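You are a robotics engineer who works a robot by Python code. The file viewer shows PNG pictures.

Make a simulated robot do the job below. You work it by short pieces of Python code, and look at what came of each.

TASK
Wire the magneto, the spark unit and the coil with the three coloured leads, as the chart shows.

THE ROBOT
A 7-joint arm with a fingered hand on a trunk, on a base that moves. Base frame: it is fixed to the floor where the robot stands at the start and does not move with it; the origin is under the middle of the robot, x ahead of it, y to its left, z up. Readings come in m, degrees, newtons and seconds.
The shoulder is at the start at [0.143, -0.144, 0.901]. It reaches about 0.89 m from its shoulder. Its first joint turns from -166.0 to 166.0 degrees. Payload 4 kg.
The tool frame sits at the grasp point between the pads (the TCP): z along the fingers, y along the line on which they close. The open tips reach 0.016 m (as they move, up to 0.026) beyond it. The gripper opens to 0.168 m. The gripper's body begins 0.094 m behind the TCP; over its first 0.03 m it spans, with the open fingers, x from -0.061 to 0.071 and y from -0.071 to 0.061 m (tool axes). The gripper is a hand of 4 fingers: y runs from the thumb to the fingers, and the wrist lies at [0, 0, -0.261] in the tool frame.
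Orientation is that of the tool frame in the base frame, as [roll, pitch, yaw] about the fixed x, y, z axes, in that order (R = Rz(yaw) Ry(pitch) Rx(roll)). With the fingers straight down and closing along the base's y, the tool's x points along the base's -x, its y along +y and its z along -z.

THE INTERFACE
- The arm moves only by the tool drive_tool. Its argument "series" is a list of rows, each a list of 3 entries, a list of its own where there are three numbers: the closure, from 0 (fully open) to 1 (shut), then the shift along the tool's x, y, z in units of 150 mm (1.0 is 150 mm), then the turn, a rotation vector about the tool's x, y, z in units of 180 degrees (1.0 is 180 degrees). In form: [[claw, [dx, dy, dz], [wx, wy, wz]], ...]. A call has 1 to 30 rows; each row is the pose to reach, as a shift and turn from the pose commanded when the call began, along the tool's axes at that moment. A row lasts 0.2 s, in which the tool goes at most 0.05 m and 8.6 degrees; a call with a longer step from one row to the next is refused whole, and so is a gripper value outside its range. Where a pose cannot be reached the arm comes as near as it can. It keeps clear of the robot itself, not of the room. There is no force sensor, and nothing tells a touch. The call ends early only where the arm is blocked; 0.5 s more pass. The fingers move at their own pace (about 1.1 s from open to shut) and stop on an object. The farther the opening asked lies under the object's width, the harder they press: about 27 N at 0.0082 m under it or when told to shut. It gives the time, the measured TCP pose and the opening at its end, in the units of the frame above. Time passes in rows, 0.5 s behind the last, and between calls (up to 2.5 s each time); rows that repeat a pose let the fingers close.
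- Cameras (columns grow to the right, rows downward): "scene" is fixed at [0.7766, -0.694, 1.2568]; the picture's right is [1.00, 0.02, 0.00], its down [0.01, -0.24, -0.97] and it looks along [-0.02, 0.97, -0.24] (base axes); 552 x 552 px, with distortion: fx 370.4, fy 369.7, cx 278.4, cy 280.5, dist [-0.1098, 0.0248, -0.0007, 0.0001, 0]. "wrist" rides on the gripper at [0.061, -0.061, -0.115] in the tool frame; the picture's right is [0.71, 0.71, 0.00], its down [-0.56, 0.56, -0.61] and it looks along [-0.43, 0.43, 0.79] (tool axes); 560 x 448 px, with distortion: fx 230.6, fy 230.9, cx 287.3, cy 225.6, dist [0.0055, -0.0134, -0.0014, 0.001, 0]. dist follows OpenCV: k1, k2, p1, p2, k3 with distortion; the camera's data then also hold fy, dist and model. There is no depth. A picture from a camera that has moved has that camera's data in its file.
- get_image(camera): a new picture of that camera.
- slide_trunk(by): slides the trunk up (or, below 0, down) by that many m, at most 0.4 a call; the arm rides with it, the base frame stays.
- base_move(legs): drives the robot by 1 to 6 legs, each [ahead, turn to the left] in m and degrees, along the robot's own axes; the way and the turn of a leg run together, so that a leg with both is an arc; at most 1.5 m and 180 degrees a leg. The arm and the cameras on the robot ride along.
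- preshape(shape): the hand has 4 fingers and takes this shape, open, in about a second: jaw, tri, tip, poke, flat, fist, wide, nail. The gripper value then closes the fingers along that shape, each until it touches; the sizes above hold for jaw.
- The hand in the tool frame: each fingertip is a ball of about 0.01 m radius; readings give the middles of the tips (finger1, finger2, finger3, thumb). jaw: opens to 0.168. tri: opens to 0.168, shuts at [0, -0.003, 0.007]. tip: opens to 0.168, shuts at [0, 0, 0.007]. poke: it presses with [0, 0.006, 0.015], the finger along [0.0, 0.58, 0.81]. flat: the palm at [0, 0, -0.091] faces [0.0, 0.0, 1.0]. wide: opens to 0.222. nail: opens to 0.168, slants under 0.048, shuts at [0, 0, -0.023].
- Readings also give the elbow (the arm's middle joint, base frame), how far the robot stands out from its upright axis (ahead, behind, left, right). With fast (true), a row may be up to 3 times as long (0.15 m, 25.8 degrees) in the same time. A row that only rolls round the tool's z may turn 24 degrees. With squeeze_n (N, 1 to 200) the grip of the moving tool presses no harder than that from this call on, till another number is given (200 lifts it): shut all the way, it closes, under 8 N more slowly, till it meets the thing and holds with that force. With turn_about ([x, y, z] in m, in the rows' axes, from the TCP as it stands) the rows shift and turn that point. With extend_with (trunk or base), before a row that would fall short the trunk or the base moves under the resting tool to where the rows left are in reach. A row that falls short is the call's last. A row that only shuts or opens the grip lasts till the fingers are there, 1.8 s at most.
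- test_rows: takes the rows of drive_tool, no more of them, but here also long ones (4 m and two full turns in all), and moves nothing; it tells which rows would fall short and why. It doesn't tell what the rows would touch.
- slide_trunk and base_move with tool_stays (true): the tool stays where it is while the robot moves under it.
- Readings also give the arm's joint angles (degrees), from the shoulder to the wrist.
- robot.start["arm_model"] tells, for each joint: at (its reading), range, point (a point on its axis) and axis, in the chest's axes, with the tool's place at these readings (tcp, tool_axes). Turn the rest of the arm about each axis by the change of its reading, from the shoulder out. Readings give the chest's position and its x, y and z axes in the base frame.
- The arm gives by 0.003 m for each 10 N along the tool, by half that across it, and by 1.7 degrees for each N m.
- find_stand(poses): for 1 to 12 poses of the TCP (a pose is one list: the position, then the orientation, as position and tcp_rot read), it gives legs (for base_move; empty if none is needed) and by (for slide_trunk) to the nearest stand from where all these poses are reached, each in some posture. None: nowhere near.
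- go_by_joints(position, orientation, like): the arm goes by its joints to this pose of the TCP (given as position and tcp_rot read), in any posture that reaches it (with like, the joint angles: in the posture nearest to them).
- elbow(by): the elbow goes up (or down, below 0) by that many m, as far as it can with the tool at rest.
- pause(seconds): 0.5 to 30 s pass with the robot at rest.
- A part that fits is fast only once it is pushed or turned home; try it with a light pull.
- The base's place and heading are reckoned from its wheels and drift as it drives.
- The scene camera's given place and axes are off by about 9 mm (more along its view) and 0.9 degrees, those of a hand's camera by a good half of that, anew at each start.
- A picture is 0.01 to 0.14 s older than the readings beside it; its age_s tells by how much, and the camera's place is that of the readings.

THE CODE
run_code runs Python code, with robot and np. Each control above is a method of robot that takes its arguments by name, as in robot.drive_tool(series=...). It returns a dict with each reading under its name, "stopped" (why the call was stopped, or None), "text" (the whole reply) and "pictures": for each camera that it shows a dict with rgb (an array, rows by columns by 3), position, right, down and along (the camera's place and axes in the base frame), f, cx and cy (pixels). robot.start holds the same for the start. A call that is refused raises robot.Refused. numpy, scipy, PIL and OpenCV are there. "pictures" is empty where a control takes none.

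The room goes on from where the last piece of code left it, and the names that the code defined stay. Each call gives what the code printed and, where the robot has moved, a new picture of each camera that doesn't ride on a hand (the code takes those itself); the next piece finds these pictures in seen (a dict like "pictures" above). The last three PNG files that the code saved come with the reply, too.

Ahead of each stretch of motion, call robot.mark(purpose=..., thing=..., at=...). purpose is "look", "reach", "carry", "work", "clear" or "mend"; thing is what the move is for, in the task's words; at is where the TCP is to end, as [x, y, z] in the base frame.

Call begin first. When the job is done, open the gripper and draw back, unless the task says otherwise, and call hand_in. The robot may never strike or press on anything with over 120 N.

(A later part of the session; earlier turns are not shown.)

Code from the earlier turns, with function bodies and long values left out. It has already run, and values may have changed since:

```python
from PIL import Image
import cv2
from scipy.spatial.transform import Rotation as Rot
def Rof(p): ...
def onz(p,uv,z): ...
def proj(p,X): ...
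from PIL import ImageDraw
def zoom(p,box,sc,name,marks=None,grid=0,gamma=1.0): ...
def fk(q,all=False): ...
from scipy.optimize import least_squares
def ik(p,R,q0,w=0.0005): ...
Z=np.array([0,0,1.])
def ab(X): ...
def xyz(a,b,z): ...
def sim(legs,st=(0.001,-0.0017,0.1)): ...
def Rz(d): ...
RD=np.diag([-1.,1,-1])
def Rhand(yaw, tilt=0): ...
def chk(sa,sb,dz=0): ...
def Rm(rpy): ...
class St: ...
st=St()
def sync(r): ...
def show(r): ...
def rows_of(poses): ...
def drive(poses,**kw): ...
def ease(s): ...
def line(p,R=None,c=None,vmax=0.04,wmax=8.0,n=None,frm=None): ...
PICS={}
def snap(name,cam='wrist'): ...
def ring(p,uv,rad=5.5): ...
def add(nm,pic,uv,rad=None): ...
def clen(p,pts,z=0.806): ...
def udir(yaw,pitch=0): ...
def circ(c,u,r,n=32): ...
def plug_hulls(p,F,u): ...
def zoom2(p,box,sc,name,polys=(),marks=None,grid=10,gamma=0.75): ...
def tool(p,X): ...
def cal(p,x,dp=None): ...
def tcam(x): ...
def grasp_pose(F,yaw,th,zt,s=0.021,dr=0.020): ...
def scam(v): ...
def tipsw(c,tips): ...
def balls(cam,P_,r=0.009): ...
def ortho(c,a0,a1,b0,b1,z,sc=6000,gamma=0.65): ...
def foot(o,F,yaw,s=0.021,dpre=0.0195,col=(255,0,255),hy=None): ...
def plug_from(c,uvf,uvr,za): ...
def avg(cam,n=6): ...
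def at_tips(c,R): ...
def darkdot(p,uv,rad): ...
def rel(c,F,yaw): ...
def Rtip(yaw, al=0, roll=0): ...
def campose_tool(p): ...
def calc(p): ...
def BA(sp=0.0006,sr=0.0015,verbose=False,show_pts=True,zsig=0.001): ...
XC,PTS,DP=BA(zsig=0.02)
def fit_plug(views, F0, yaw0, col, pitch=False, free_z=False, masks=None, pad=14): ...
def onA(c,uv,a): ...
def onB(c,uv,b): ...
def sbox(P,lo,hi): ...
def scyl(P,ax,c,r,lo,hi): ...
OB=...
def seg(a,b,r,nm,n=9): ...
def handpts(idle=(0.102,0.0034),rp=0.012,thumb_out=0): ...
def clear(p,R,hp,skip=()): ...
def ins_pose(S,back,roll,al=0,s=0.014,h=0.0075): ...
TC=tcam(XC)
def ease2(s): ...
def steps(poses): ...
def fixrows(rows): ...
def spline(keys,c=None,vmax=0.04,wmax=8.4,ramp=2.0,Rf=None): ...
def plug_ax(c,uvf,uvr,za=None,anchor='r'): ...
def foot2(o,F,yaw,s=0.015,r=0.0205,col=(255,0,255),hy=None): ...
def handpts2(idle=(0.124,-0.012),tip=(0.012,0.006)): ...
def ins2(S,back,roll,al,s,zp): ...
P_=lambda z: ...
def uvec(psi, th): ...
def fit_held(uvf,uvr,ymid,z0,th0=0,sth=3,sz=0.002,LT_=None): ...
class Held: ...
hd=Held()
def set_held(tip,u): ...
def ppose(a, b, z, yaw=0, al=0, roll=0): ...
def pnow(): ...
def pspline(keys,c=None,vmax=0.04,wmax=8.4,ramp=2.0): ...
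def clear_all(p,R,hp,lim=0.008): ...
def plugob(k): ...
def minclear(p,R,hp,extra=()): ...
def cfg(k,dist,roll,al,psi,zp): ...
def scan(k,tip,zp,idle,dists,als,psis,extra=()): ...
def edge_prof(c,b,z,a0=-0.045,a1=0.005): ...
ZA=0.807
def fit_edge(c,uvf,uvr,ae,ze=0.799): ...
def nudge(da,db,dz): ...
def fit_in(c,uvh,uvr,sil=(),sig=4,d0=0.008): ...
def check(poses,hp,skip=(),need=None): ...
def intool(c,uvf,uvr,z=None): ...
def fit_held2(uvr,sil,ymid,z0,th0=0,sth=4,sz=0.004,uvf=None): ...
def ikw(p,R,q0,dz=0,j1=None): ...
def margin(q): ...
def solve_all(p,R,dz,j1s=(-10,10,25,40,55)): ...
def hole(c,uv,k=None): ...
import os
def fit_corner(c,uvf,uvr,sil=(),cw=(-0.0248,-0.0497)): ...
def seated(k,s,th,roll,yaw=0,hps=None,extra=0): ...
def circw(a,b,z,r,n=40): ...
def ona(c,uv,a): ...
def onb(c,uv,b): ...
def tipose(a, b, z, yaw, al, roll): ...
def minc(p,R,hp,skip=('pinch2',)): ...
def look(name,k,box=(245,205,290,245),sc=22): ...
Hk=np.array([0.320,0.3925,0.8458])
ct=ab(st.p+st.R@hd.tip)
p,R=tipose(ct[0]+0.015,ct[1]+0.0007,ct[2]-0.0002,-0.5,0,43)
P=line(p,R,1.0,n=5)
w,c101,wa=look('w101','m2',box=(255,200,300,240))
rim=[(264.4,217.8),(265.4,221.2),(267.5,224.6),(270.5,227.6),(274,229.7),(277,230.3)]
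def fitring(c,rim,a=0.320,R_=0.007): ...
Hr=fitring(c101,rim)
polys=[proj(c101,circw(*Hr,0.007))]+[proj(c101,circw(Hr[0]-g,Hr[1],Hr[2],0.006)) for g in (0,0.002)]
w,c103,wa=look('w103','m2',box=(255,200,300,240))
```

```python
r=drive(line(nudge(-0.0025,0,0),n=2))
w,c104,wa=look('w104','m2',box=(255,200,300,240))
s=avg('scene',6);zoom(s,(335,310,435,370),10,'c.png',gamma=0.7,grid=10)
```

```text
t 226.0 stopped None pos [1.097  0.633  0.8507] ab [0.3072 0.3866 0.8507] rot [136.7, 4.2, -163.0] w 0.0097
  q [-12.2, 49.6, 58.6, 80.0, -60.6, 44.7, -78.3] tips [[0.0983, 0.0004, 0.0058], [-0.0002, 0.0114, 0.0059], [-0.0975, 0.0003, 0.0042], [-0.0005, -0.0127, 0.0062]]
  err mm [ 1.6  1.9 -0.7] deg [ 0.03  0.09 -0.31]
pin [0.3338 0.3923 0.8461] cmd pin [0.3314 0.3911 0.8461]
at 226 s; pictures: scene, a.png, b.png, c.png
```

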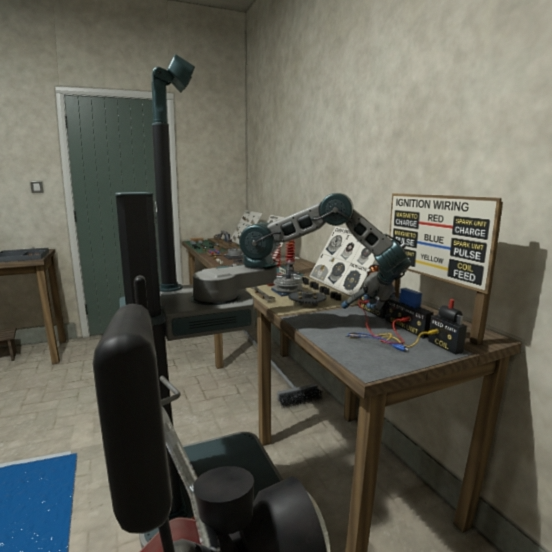

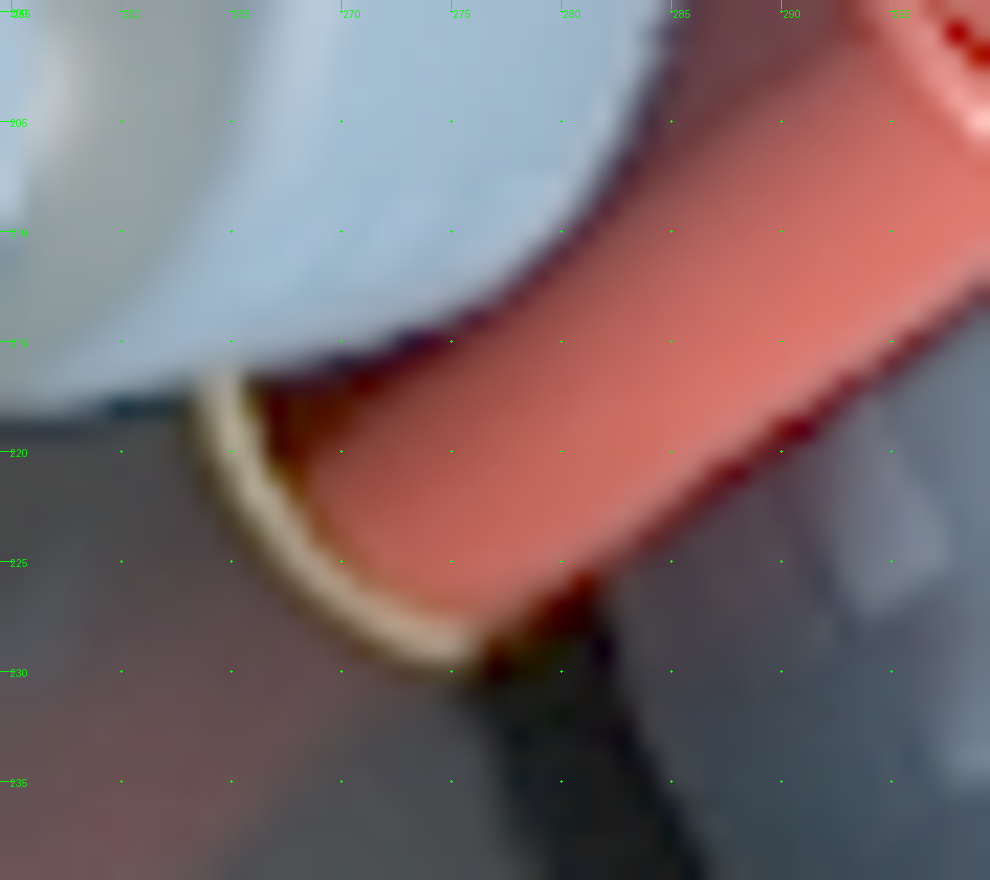

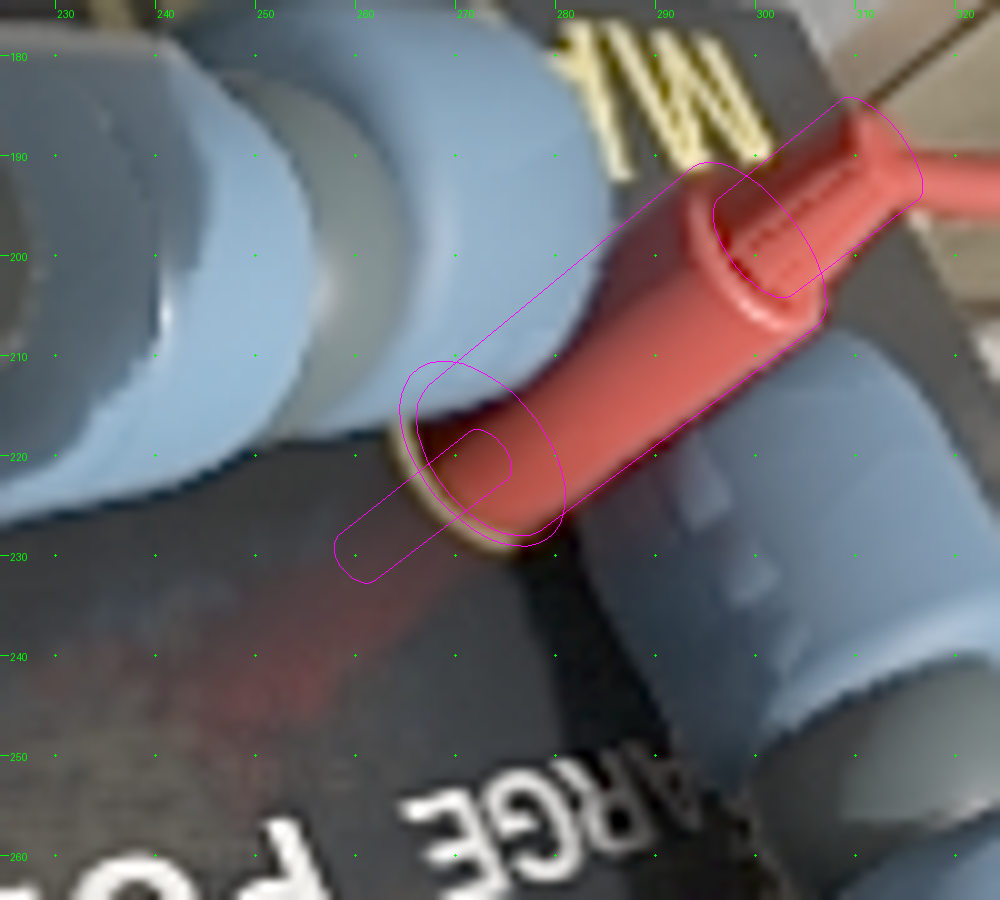

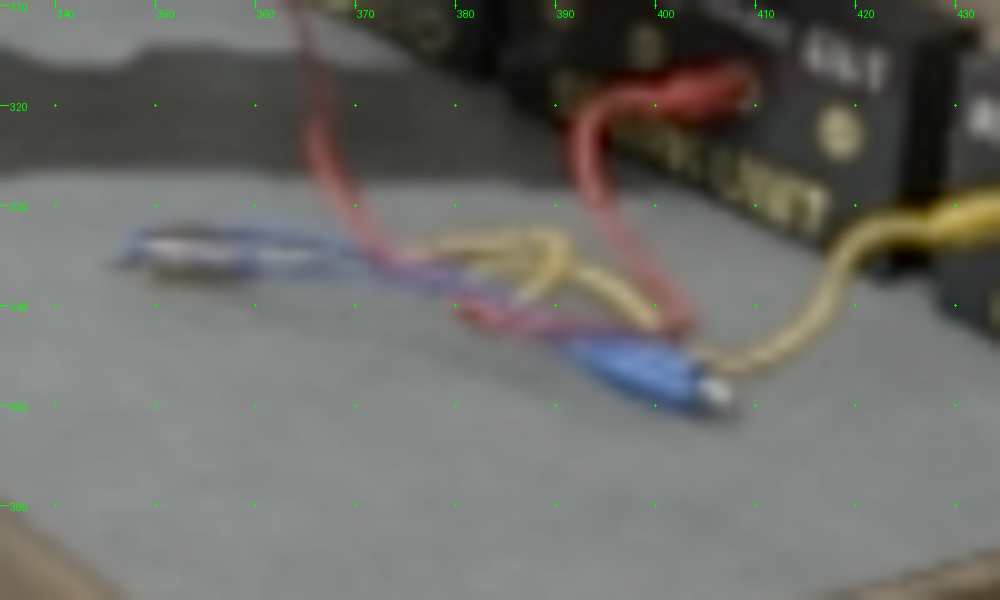

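```python
OB['m2p']=plugob('m2')
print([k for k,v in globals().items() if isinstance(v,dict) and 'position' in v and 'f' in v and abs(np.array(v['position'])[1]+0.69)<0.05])
for k in PTS:print(k,proj(s,PTS[k]))
print(proj(s,[xyz(-0.0246,-0.0494,0.799)]))
zoom(s,(300,290,470,400),6,'a.png',gamma=0.8,grid=10,marks=np.r_[proj(s,[PTS[k] for k in PTS]),proj(s,[xyz(-0.0246,-0.0494,0.799)])])
```

```text
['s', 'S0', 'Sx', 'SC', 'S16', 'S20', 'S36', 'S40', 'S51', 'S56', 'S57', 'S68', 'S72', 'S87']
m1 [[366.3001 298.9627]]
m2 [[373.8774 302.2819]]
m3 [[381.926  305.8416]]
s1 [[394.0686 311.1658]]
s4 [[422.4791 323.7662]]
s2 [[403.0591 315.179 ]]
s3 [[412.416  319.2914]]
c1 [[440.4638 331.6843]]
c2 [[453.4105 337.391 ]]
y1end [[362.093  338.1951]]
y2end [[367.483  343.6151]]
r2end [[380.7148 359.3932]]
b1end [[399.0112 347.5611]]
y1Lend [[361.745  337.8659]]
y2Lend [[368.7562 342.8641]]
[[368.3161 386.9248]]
at 226 s; pictures: a.png
```

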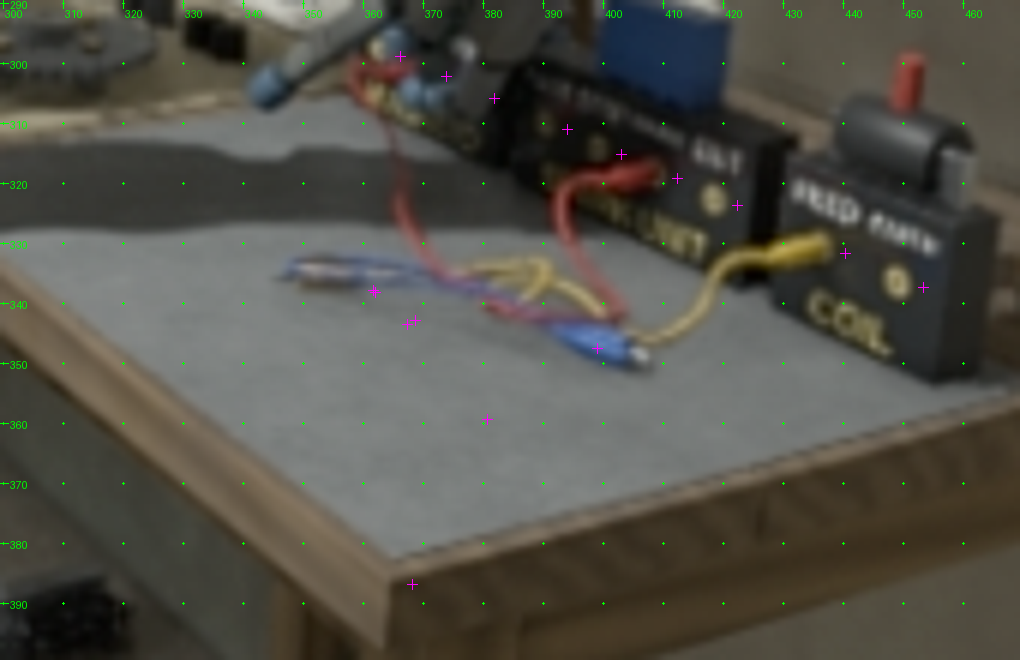

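```python
off=np.array([4.2,1.1])
def sab(uv,z=ZA): return ab(onz(s,np.array(uv)+off,z))
for nm,uv in dict(y2front=(349,334.3),y2back=(358,335),blue_apex=(346,335),b_boot=(391,344),b_front=(404,348.5),b_pin=(407,349.5)).items(): print(nm,sab(uv))
HO=handpts2((0.124,-0.012),(0.023,0.007));HOW=handpts2((0.105,0.001),(0.023,0.007))
k0=pnow();print(np.round(k0,4))
keys=[(0,k0[0]+0.001,k0[1]+0.0005,k0[2],k0[3],k0[4],k0[5]),(0.5,0.304,0.379,0.858,0,0,43),(1.2,0.297,0.352,0.885,0,0,43),(1.8,0.275,0.334,0.902,0,0,42),(2.6,0.215,0.305,0.915,0,0,36),(3.5,0.16,0.245,0.925,0,0,18),(4.4,0.13,0.18,0.925,0,0,0)]
P=pspline(keys,c=0.85,vmax=0.03,ramp=2.5);print(len(P));steps(P)
for hp in (HO,HOW): check(P,hp,skip=('m2p',))
for p_,R_,c_ in P[:9]: print(np.round(ab(p_),3),clear_all(p_,R_,HO))
```

```text
y2front [0.1161 0.2234 0.807 ]
y2back [0.1389 0.2067 0.807 ]
blue_apex [0.104  0.2224 0.807 ]
b_boot [0.1879 0.1067 0.807 ]
b_front [0.201  0.0648 0.807 ]
b_pin [0.2041 0.0556 0.807 ]
[ 0.3061  0.3913  0.8461 -0.5     0.     43.    ]
14
max step 0.0286 6.3
clearance (np.float64(0.0027), 'mag', 'pinch2', 0)
clearance (np.float64(0.0027), 'mag', 'pinch2', 0)
[0.305 0.382 0.855] {'mag/pinch2': 2.7, 'm2p/pinch2': 6.2}
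[0.302 0.37  0.867] {'mag/pinch2': 5.7}
[0.298 0.351 0.886] {}
[0.283 0.334 0.903] {}
[0.259 0.321 0.912] {}
[0.233 0.31  0.917] {}
[0.209 0.296 0.922] {}
[0.189 0.279 0.927] {}
[0.172 0.26  0.931] {}
at 226 s; pictures: none, as the robot has not moved
```

```python
def hkey(p=None,R=None):
    p=st.p if p is None else p;R=st.R if R is None else R
    e=Rot.from_matrix(Rz(-24.4)@R@RD.T).as_euler('ZXY',degrees=True);return [*ab(p),e[0],-e[2],e[1]]
k0=hkey();print(np.round(k0,4),np.abs(Rtip(*k0[3:])-st.R).max())
hk=lambda *a:hkey(*ppose(*a))
keys=[(0,k0[0]+0.001,k0[1]+0.0005,*k0[2:]),(0.5,*hk(0.304,0.379,0.858,0,0,43)),(1.2,*hk(0.297,0.352,0.885,0,0,43)),(1.8,*hk(0.275,0.334,0.902,0,0,42)),(2.6,*hk(0.215,0.30,0.915,-3,0,36)),(3.6,0.172,0.21,0.925,-30,2,16),(4.8,0.175,0.12,0.895,-65,0,0)]
P=spline(keys,c=0.85,vmax=0.032,ramp=2.5);print(len(P));steps(P)
for hp in (HO,HOW): check(P,hp,skip=('m2p',),need=0.002)
check(P[3:],HO,skip=('m2p','mag'))
t=robot.test_rows(series=fixrows(rows_of(P)));print(t['text'][:100]);assert 'every row' in t['text']
robot.mark(purpose='clear',thing='red lead, second plug (seated)',at=P[4][0].tolist())
r=drive([(xyz(*keys[0][1:4]),st.R,1.0),(xyz(*keys[0][1:4]),st.R,0.85),(xyz(*keys[0][1:4]),st.R,0.85)],squeeze_n=12)
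assert r['width']>0.022
r=drive(P[:5])
w=snap('w105');c105=calc(w);Image.fromarray(w['rgb']).resize((1120,896),Image.BICUBIC).save('a.png')
Prest=P[5:]
```

```text
[ 0.305   0.3856  0.8514 -3.0671  5.8661 43.0961] 4.440892098500626e-16
17
max step 0.0305 7.7
clearance (np.float64(0.0027), 'mag', 'pinch2', 0)
clearance (np.float64(0.0027), 'mag', 'pinch2', 0)
clearance (np.float64(0.0045), 'box', 'idleF', 4)
every row is in reach
fingertips at the last pose, as now bent (base frame): [[1.01, 0.4, 0.891], [1
t 227.7 stopped None pos [1.0936 0.6326 0.8529] ab [0.3039 0.3877 0.8529] rot [136.8, 4.0, -162.7] w 0.0265
  q [-12.3, 49.8, 58.4, 80.3, -60.7, 44.9, -78.3] tips [[0.1234, -0.0006, -0.0126], [-0.0004, 0.022, 0.0062], [-0.1228, 0.0001, -0.012], [0.0, -0.0217, 0.0066]]
  err mm [-2.5  0.6  1.5] deg [-0.13  0.25 -0.02]
t 229.3 stopped None pos [1.0736 0.5452 0.9146] ab [0.2496 0.3164 0.9146] rot [139.1, 4.4, -162.8] w 0.0265
  q [-9.1, 57.6, 46.4, 87.4, -65.5, 54.2, -80.1] tips [[0.1247, -0.0005, -0.0123], [-0.0004, 0.022, 0.0062], [-0.1236, 0.0, -0.0117], [0.0, -0.0217, 0.0066]]
  err mm [-2.3 -2.4  0.7] deg [ 0.06  0.22 -0.24]
at 229 s; pictures: scene, a.png
```

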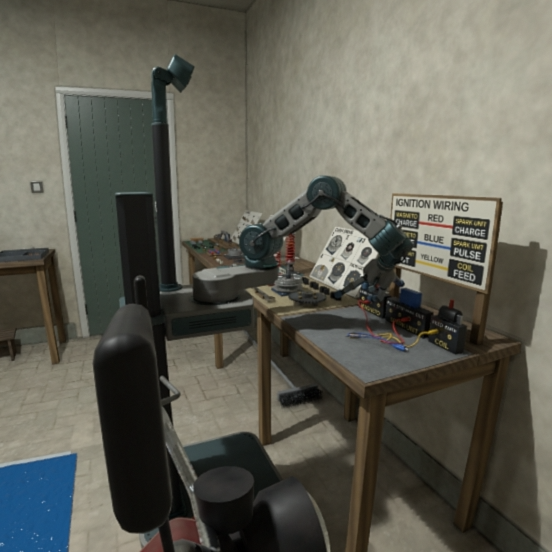

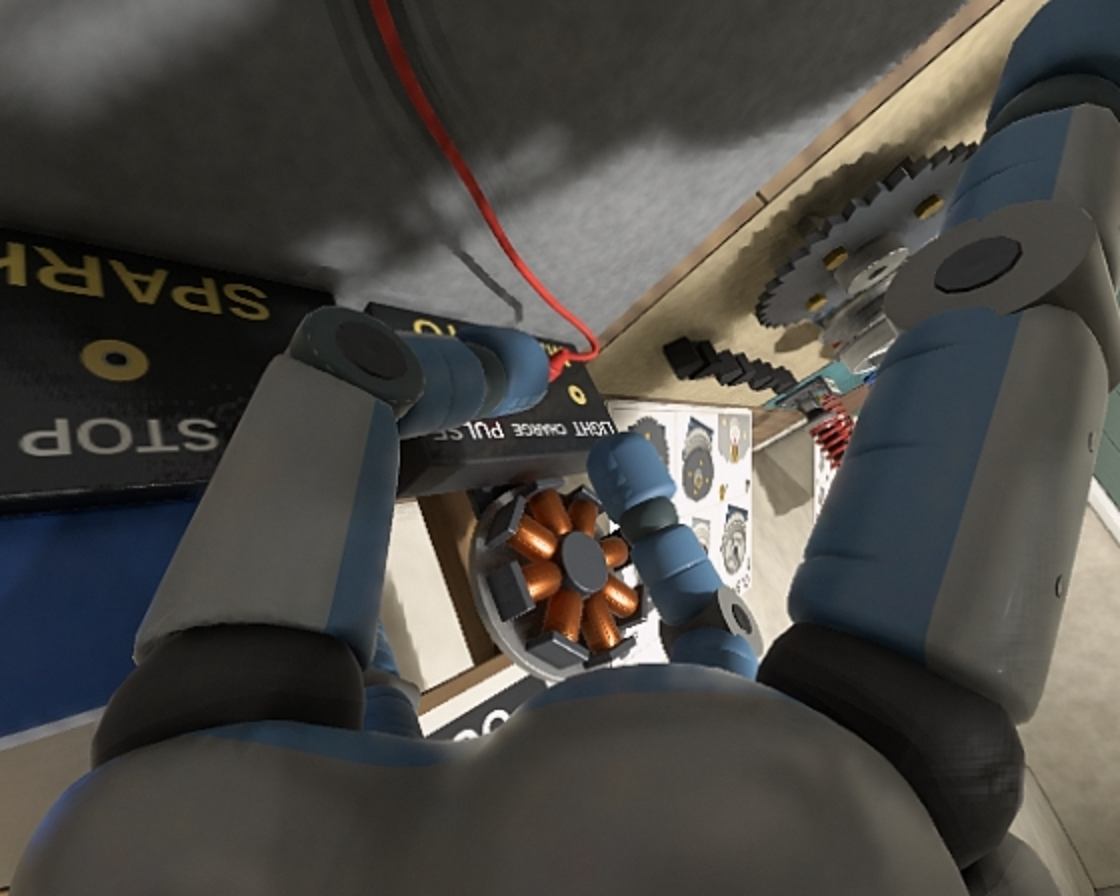

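```python
k0=hkey()
keys=[(0,*k0),(0.8,0.195,0.295,0.92,-6,5,36),(1.8,0.16,0.215,0.925,-32,2,16),(3.0,0.175,0.12,0.895,-65,0,0)]
P=spline(keys,c=0.87,vmax=0.035,ramp=2.0);print(len(P));steps(P)
check(P,HO,need=0.012)
t=robot.test_rows(series=fixrows(rows_of(P)));print(t['text'][:100]);assert 'every row' in t['text']
robot.mark(purpose='reach',thing='blue lead, first plug',at=xyz(0.198,0.08,0.82).tolist())
r=drive(P)
w=snap('w106');c106=calc(w);Image.fromarray(w['rgb']).resize((1120,896),Image.BICUBIC).save('a.png')
im,d,px,sc=ortho(c106,0.08,0.30,-0.02,0.24,ZA,sc=4000);im.save('b.png')
```

```text
13
max step 0.0322 7.7
clearance (np.float64(0.0155), 'box', 'idleF', 3)
every row is in reach
fingertips at the last pose, as now bent (base frame): [[0.991, 0.417, 0.908],
t 232.4 stopped None pos [1.0836 0.3351 0.8968] ab [0.1719 0.1209 0.8968] rot [-179.9, 0.0, 139.0] w 0.0222
  q [-23.9, 72.2, 37.6, 85.8, 0.1, 56.8, -73.0] tips [[0.1247, -0.0005, -0.0123], [0.0005, 0.0198, 0.0075], [-0.1239, 0.0006, -0.0134], [-0.0001, -0.0208, 0.0066]]
  err mm [-3.2 -0.5  1.8] deg [-0.08  0.07 -0.4 ]
at 232 s; pictures: scene, a.png, b.png
```

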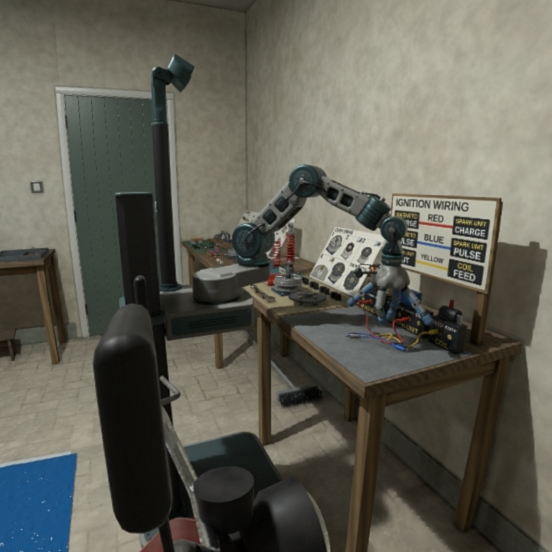

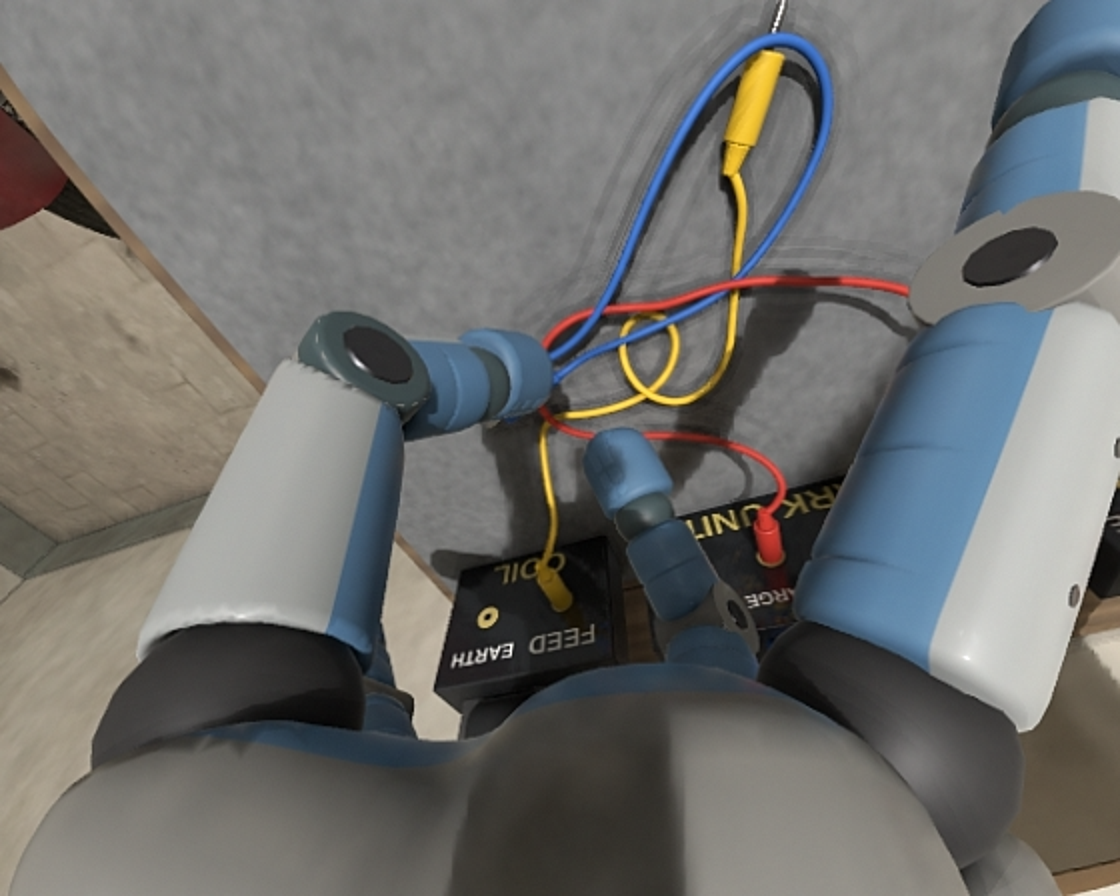

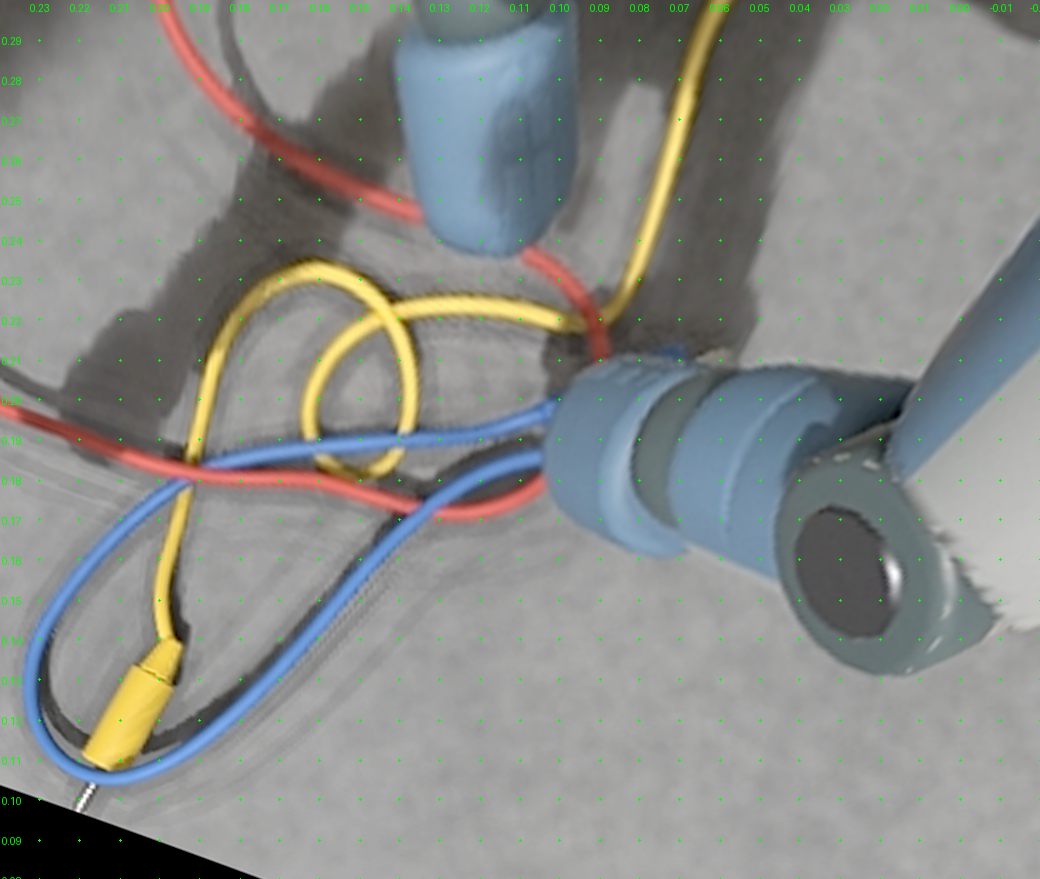

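```python
def vis(p,R,X):
    return proj(TC,(np.atleast_2d(X)-p)@R)
p=xyz(0.196,0.066,0.868);R=Rtip(-80,0,0)
print(vis(p,R,[xyz(0.187,0.10,ZA),xyz(0.2,0.055,ZA),xyz(0.2,0.1,ZA),xyz(0.21,0.06,ZA)]))
P=line(p,R,0.885,vmax=0.03);check(P,HO,need=0.01)
r=drive(P)
w=snap('w107');c107=calc(w);wa=avg('wrist',5);c107['rgb']=wa['rgb'];Image.fromarray(wa['rgb']).resize((1120,896),Image.BICUBIC).save('a.png')
im,d,px,sc=ortho(c107,0.14,0.26,0.03,0.17,ZA,sc=7000);im.save('b.png')
```

```text
[[315.6137 139.0037]
 [276.9992 183.7877]
 [324.3391 153.2289]
 [288.7827 189.4232]]
clearance (np.float64(0.0495), 'table', 'pinch2', 3)
t 233.6 stopped None pos [1.1254 0.2951 0.8694] ab [0.1934 0.0672 0.8694] rot [-179.9, -0.1, 124.3] w 0.0203
  q [-16.4, 66.1, 47.8, 73.5, 0.1, 58.9, -59.7] tips [[0.1247, -0.0005, -0.0123], [-0.0002, 0.0191, 0.0058], [-0.1239, 0.0006, -0.0134], [-0.0005, -0.0203, 0.0055]]
  err mm [-2.8  0.   1.4] deg [ 0.03  0.14 -0.1 ]
at 234 s; pictures: scene, a.png, b.png
```

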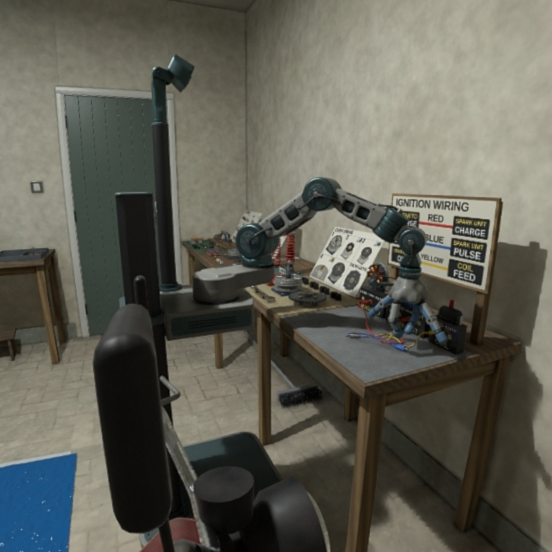

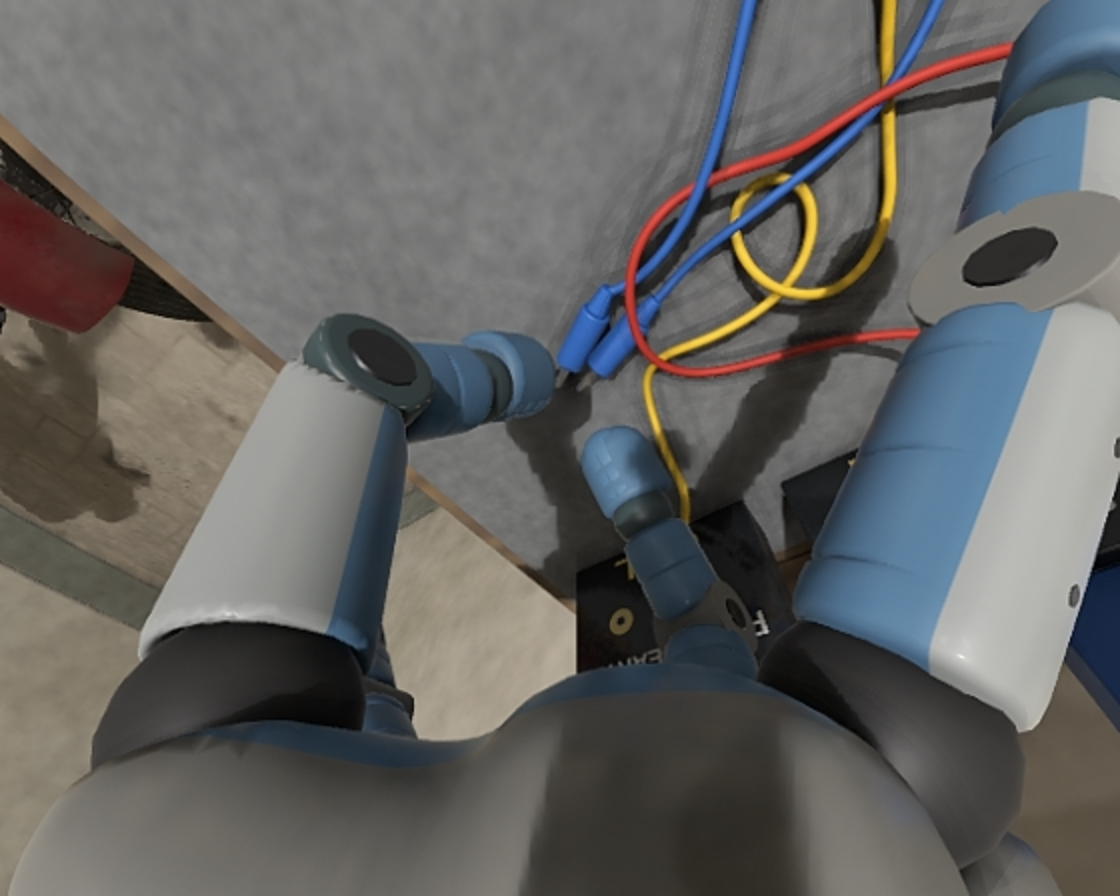

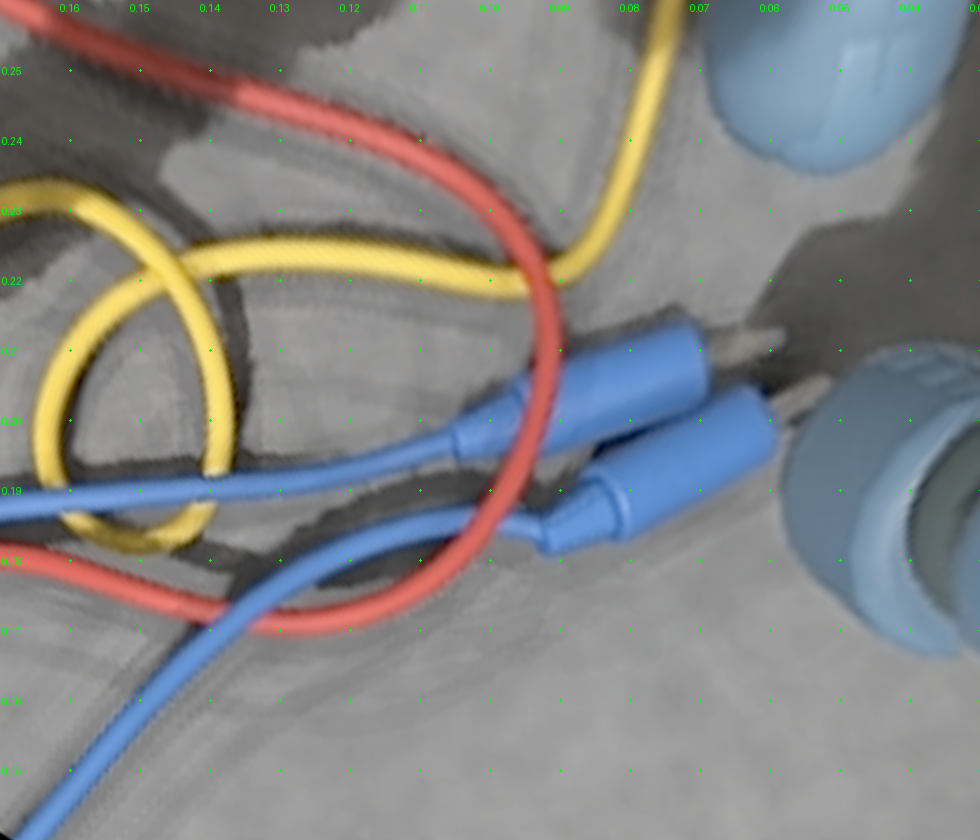

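```python
s=avg('scene',12)
# blue centre line in w106
a=PICS['w106']['rgb'].astype(float);B=a[...,2]-(a[...,0]+a[...,1])/2
pts=[(303,152),(311,133),(320,110),(330,85),(342,62),(356,41),(372,26),(388,19),(402,22),(411,35),(414,55),(410,78),(400,100),(386,120),(372,136)]
def refine(img,pts,hw=5):
    from scipy.ndimage import map_coordinates
    P_=np.array(pts,float);out=[]
    for i,p in enumerate(P_):
        t=P_[min(i+1,len(P_)-1)]-P_[max(i-1,0)];t/=np.linalg.norm(t);n=np.array([-t[1],t[0]]);ss=np.linspace(-hw,hw,41)
        v=map_coordinates(img,[p[1]+ss*n[1],p[0]+ss*n[0]],order=1);wv=np.clip(v-0.4*v.max(),0,None);out.append(p+n*(wv@ss)/wv.sum())
    return np.array(out)
pb=refine(B,pts)
def sproj(X): return proj(s,X)-off
yF=onz(c106,(384,31),ZA);yR=onz(c106,(369,72),ZA)
ytip=onz(c106,(392.5,-1),ZA);yboot=onz(c106,(365.5,87),ZA);print('y2',ab(yF),ab(yR),ab(yboot))
im=Image.fromarray(s['rgb']).crop((338,322,398,352)).resize((1200,600),Image.BICUBIC);d=ImageDraw.Draw(im)
for z,col in ((0.803,(255,0,255)),(0.813,(0,255,0))):
    q=(sproj([onz(c106,uv,z) for uv in pb])-[338,322]+.5)*20;d.line([tuple(x) for x in q],fill=col)
q=(sproj([yF,yR])-[338,322]+.5)*20;d.line([tuple(x) for x in q],fill=(255,0,0),width=2)
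im.save('a.png')
zoom(PICS['w106'],(290,0,440,170),6,'b.png',marks=pb,grid=10,gamma=0.8)
Image.fromarray(s['rgb']).crop((338,322,398,352)).resize((1200,600),Image.BICUBIC).save('c.png')
```

```text
y2 [0.1115 0.2143 0.807 ] [0.1315 0.2014 0.807 ] [0.1402 0.1975 0.807 ]
at 234 s; pictures: a.png, b.png, c.png
```

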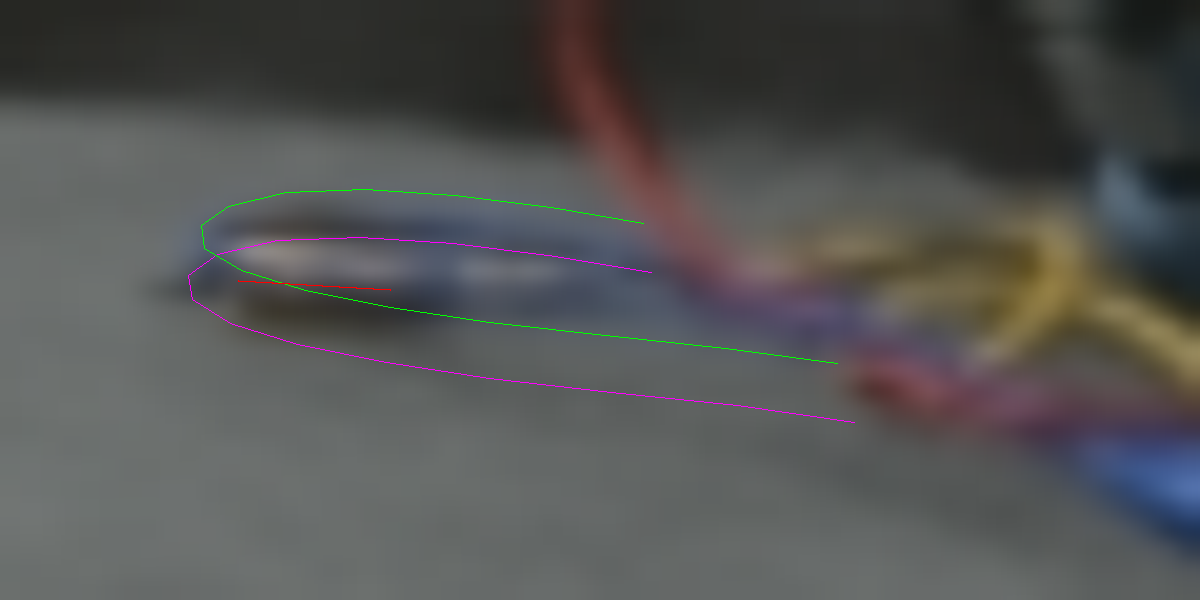

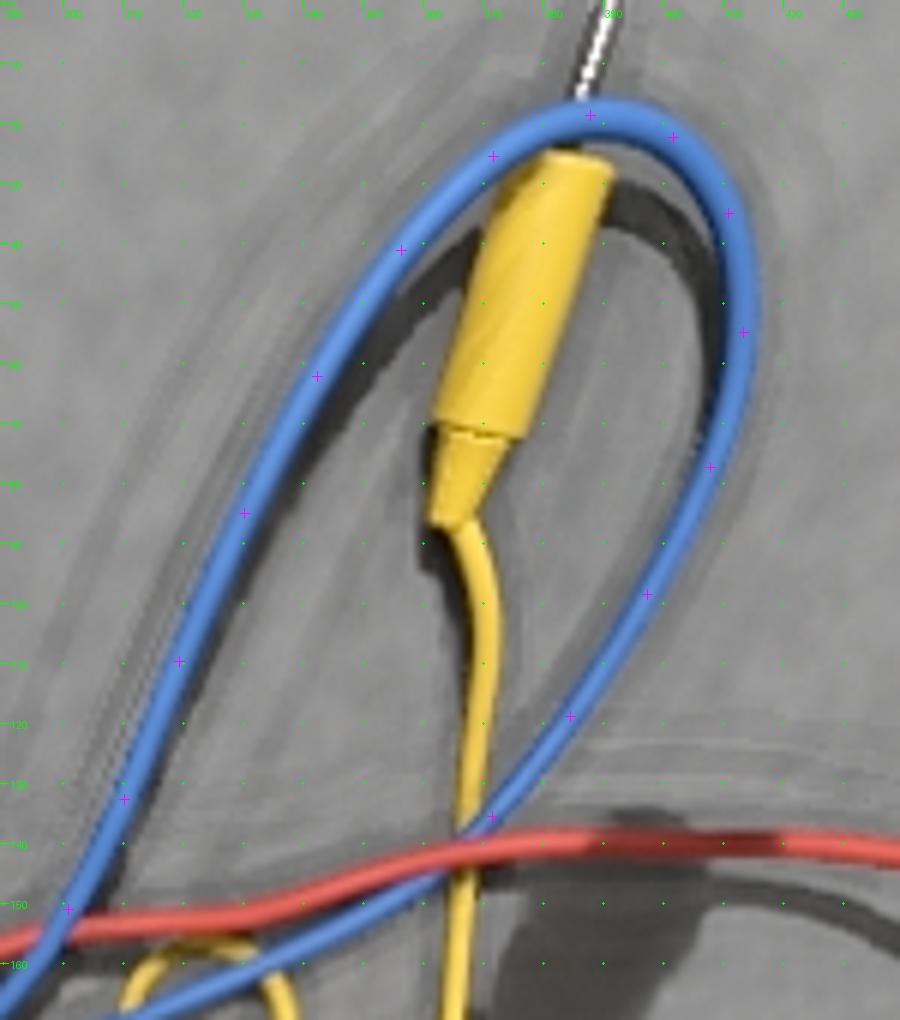

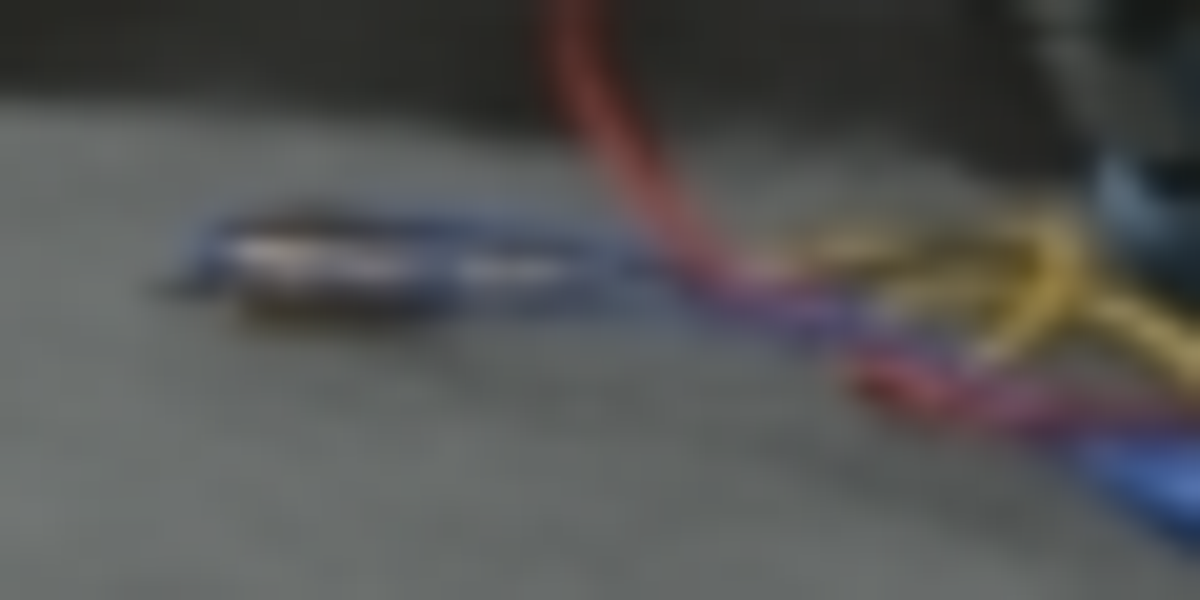

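```python
s=avg('scene',16);S107=s
A=s['rgb'].astype(float)
for x in range(360,384,2):
    print(x,' '.join('%3d'%v for v in A[329:346,x,0]),'|',' '.join('%3d'%v for v in (A[329:346,x,2]-A[329:346,x,0])))
for uv in pb[:8]:
    print(np.round(uv),[(z,np.round(sproj(onz(c106,uv,z))[0],1).tolist()) for z in (0.805,0.815,0.825)],np.round(ab(onz(c106,uv,0.818)),4))
from scipy.ndimage import map_coordinates
def width_at(c,img,X,tdir,hw=0.006):
    n=np.cross(Z,tdir);n/=np.linalg.norm(n);ss=np.linspace(-hw,hw,61);q=proj(c,X+ss[:,None]*n);v=map_coordinates(img,[q[:,1],q[:,0]],order=3);v=v-np.median(np.r_[v[:6],v[-6:]]);return np.clip(v/np.percentile(v,92),0,1).sum()*(ss[1]-ss[0])*1000
Xb=np.array([onz(c106,uv,0.803) for uv in pb])
print([round(width_at(c106,B,Xb[i],Xb[min(i+1,14)]-Xb[max(i-1,0)]),2) for i in range(15)]);print(ab(c106['position']),ab(c107['position']))
```

```text
360  89 100  99  90  66  78  85  63  60  78  83  85  92  96 102 106 106 |   1   2   9  22  31  27  24  24  15   6   2   3   2   2   3   2   2
362  80  97 100  95  78  80 108  84  75  87  92  89  89  94 101 102 103 |   0   3   8  21  28  19  12  16  16   8   3   3   3   3   2   3   2
364  73  92  96  94  81  73 105  79  69  85  92  91  89  92  95 100 100 |   0   3   8  17  25  18  12  17  18  10   5   3   3   2   3   3   3
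366  77  93  96  95  86  69  84  69  71  88  94  94  91  93  94 100 100 | -11  -3   3  11  21  24  22  23  21  12   5   3   2   3   3   3   3
368 111 113 107 101  93  80  77  75  74  87  93  93  90  92  94  98  98 | -42 -31 -17  -1  17  29  28  26  23  14   6   3   2   2   2   2   2
370  80  99 117 119 111  93  72  80  80  88  94  93  92  91  94  97  99 | -33 -42 -44 -35 -13   7  17  22  22  17   8   3   3   3   2   3   2
372  74  88 103 115 117 111  89  74  76  84  92  93  93  94  93  95  97 |  -5  -9 -18 -27 -31 -27 -12   8  20  18   8   4   3   3   2   2   2
374  73  81  90  99 105 114 116  99  80  81  91  94  91  94  92  92  96 |   1   1   0  -3 -12 -21 -20  -4  14  16   9   4   3   2   2   3   2
376  72  81  91  98 102 117 128 104  87  81  86  91  91  95  90  88  94 |   0   1   1  -1  -9 -20 -21  -5  13  19  13   6   3   2   2   2   2
378  67  83  93  96  99 111 107  93  95  74  78  90  91  93  89  86  88 |   1   1   1  -4 -17 -30 -29  -8  14  20  12   2   0   1   2   2   2
380  68  79  88  93 108 123  89  79  82  79  90 104  90  92  92  87  83 |   0   1   0  -8 -24 -34 -27  -3  18  20  -1 -20 -18  -6   0   2   3
382  64  76  87  91 101 106  84 105 110  94  93 115  91  85  82  86  86 |   1   1  -1  -8 -21 -33 -34 -25  -7   8  -4 -30 -37 -22  -6   0   2
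[301. 151.] [(0.805, [380.0, 342.0]), (0.815, [379.2, 339.1]), (0.825, [378.3, 336.2])] [0.1656 0.1371 0.818 ]
[310. 133.] [(0.805, [374.3, 341.2]), (0.815, [373.7, 338.3]), (0.825, [373.1, 335.4])] [0.1541 0.1488 0.818 ]
[319. 110.] [(0.805, [368.0, 340.6]), (0.815, [367.7, 337.7]), (0.825, [367.4, 334.9])] [0.1406 0.1601 0.818 ]
[330.  85.] [(0.805, [362.0, 339.8]), (0.815, [362.0, 337.1]), (0.825, [361.9, 334.2])] [0.1279 0.1717 0.818 ]
[342.  62.] [(0.805, [356.9, 339.1]), (0.815, [357.1, 336.3]), (0.825, [357.3, 333.6])] [0.1177 0.1826 0.818 ]
[356.  41.] [(0.805, [352.5, 338.2]), (0.815, [352.9, 335.5]), (0.825, [353.3, 332.8])] [0.1098 0.1934 0.818 ]
[372.  26.] [(0.805, [349.1, 337.2]), (0.815, [349.7, 334.5]), (0.825, [350.2, 331.9])] [0.1053 0.2039 0.818 ]
[388.  19.] [(0.805, [347.2, 335.9]), (0.815, [347.9, 333.4]), (0.825, [348.5, 330.8])] [0.1054 0.2139 0.818 ]
[np.float64(5.0), np.float64(3.95), np.float64(4.03), np.float64(3.89), np.float64(3.92), np.float64(3.79), np.float64(5.07), np.float64(5.85), np.float64(3.19), np.float64(3.47), np.float64(3.67), np.float64(3.92), np.float64(4.05), np.float64(4.09), np.float64(5.1)]
[0.0959 0.1508 1.009 ] [0.1279 0.116  0.9815]
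at 234 s; pictures: none, as the robot has not moved
```

```python
G=ab(onz(c106,(pb[1]+pb[2])/2,0.8155));print(G)
k0=hkey()
tg=(G[0]+0.0027,G[1]-0.0005,0.8238)
keys=[(0,*k0),(1,0.162,0.135,0.862,-56,2,0),(1.6,tg[0],tg[1],0.842,-50,3,0),(2.1,*tg,-50,3,0)]
P=spline(keys,c=0.885,vmax=0.025,ramp=2.5);print(len(P));steps(P);check(P,HO,need=0.003)
robot.mark(purpose='reach',thing='blue lead (its cable, to free it from the red lead)',at=xyz(*tg).tolist())
r=drive(P)
w=snap('w108');c108=calc(w);wa=avg('wrist',5);c108['rgb']=wa['rgb'];Image.fromarray(wa['rgb']).resize((1120,896),Image.BICUBIC).save('a.png')
X=lambda z:[onz(c106,uv,z) for uv in pb[:5]]
zoom2(wa,(220,110,380,270),6,'b.png',marks=np.r_[proj(c108,X(0.8155)),proj(TC,[[0,0,0.0085]])],polys=[proj(c108,X(0.808)),proj(c108,X(0.823))],gamma=0.7)
```

```text
[0.1479 0.1547 0.8155]
9
max step 0.0196 5.9
clearance (np.float64(0.0053), 'table', 'pinch2', 8)
t 235.9 stopped None pos [1.0494 0.3567 0.8266] ab [0.1497 0.1547 0.8266] rot [179.8, 2.8, 154.2] w 0.0203
  q [-31.6, 80.0, 40.1, 98.2, -0.1, 39.0, -88.2] tips [[0.1239, -0.0001, -0.0128], [-0.0002, 0.0191, 0.0058], [-0.1239, 0.0006, -0.0134], [-0.0005, -0.0203, 0.0055]]
  err mm [-1.   0.1  2.8] deg [ 0.27  0.09 -0.19]
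at 236 s; pictures: scene, a.png, b.png
```

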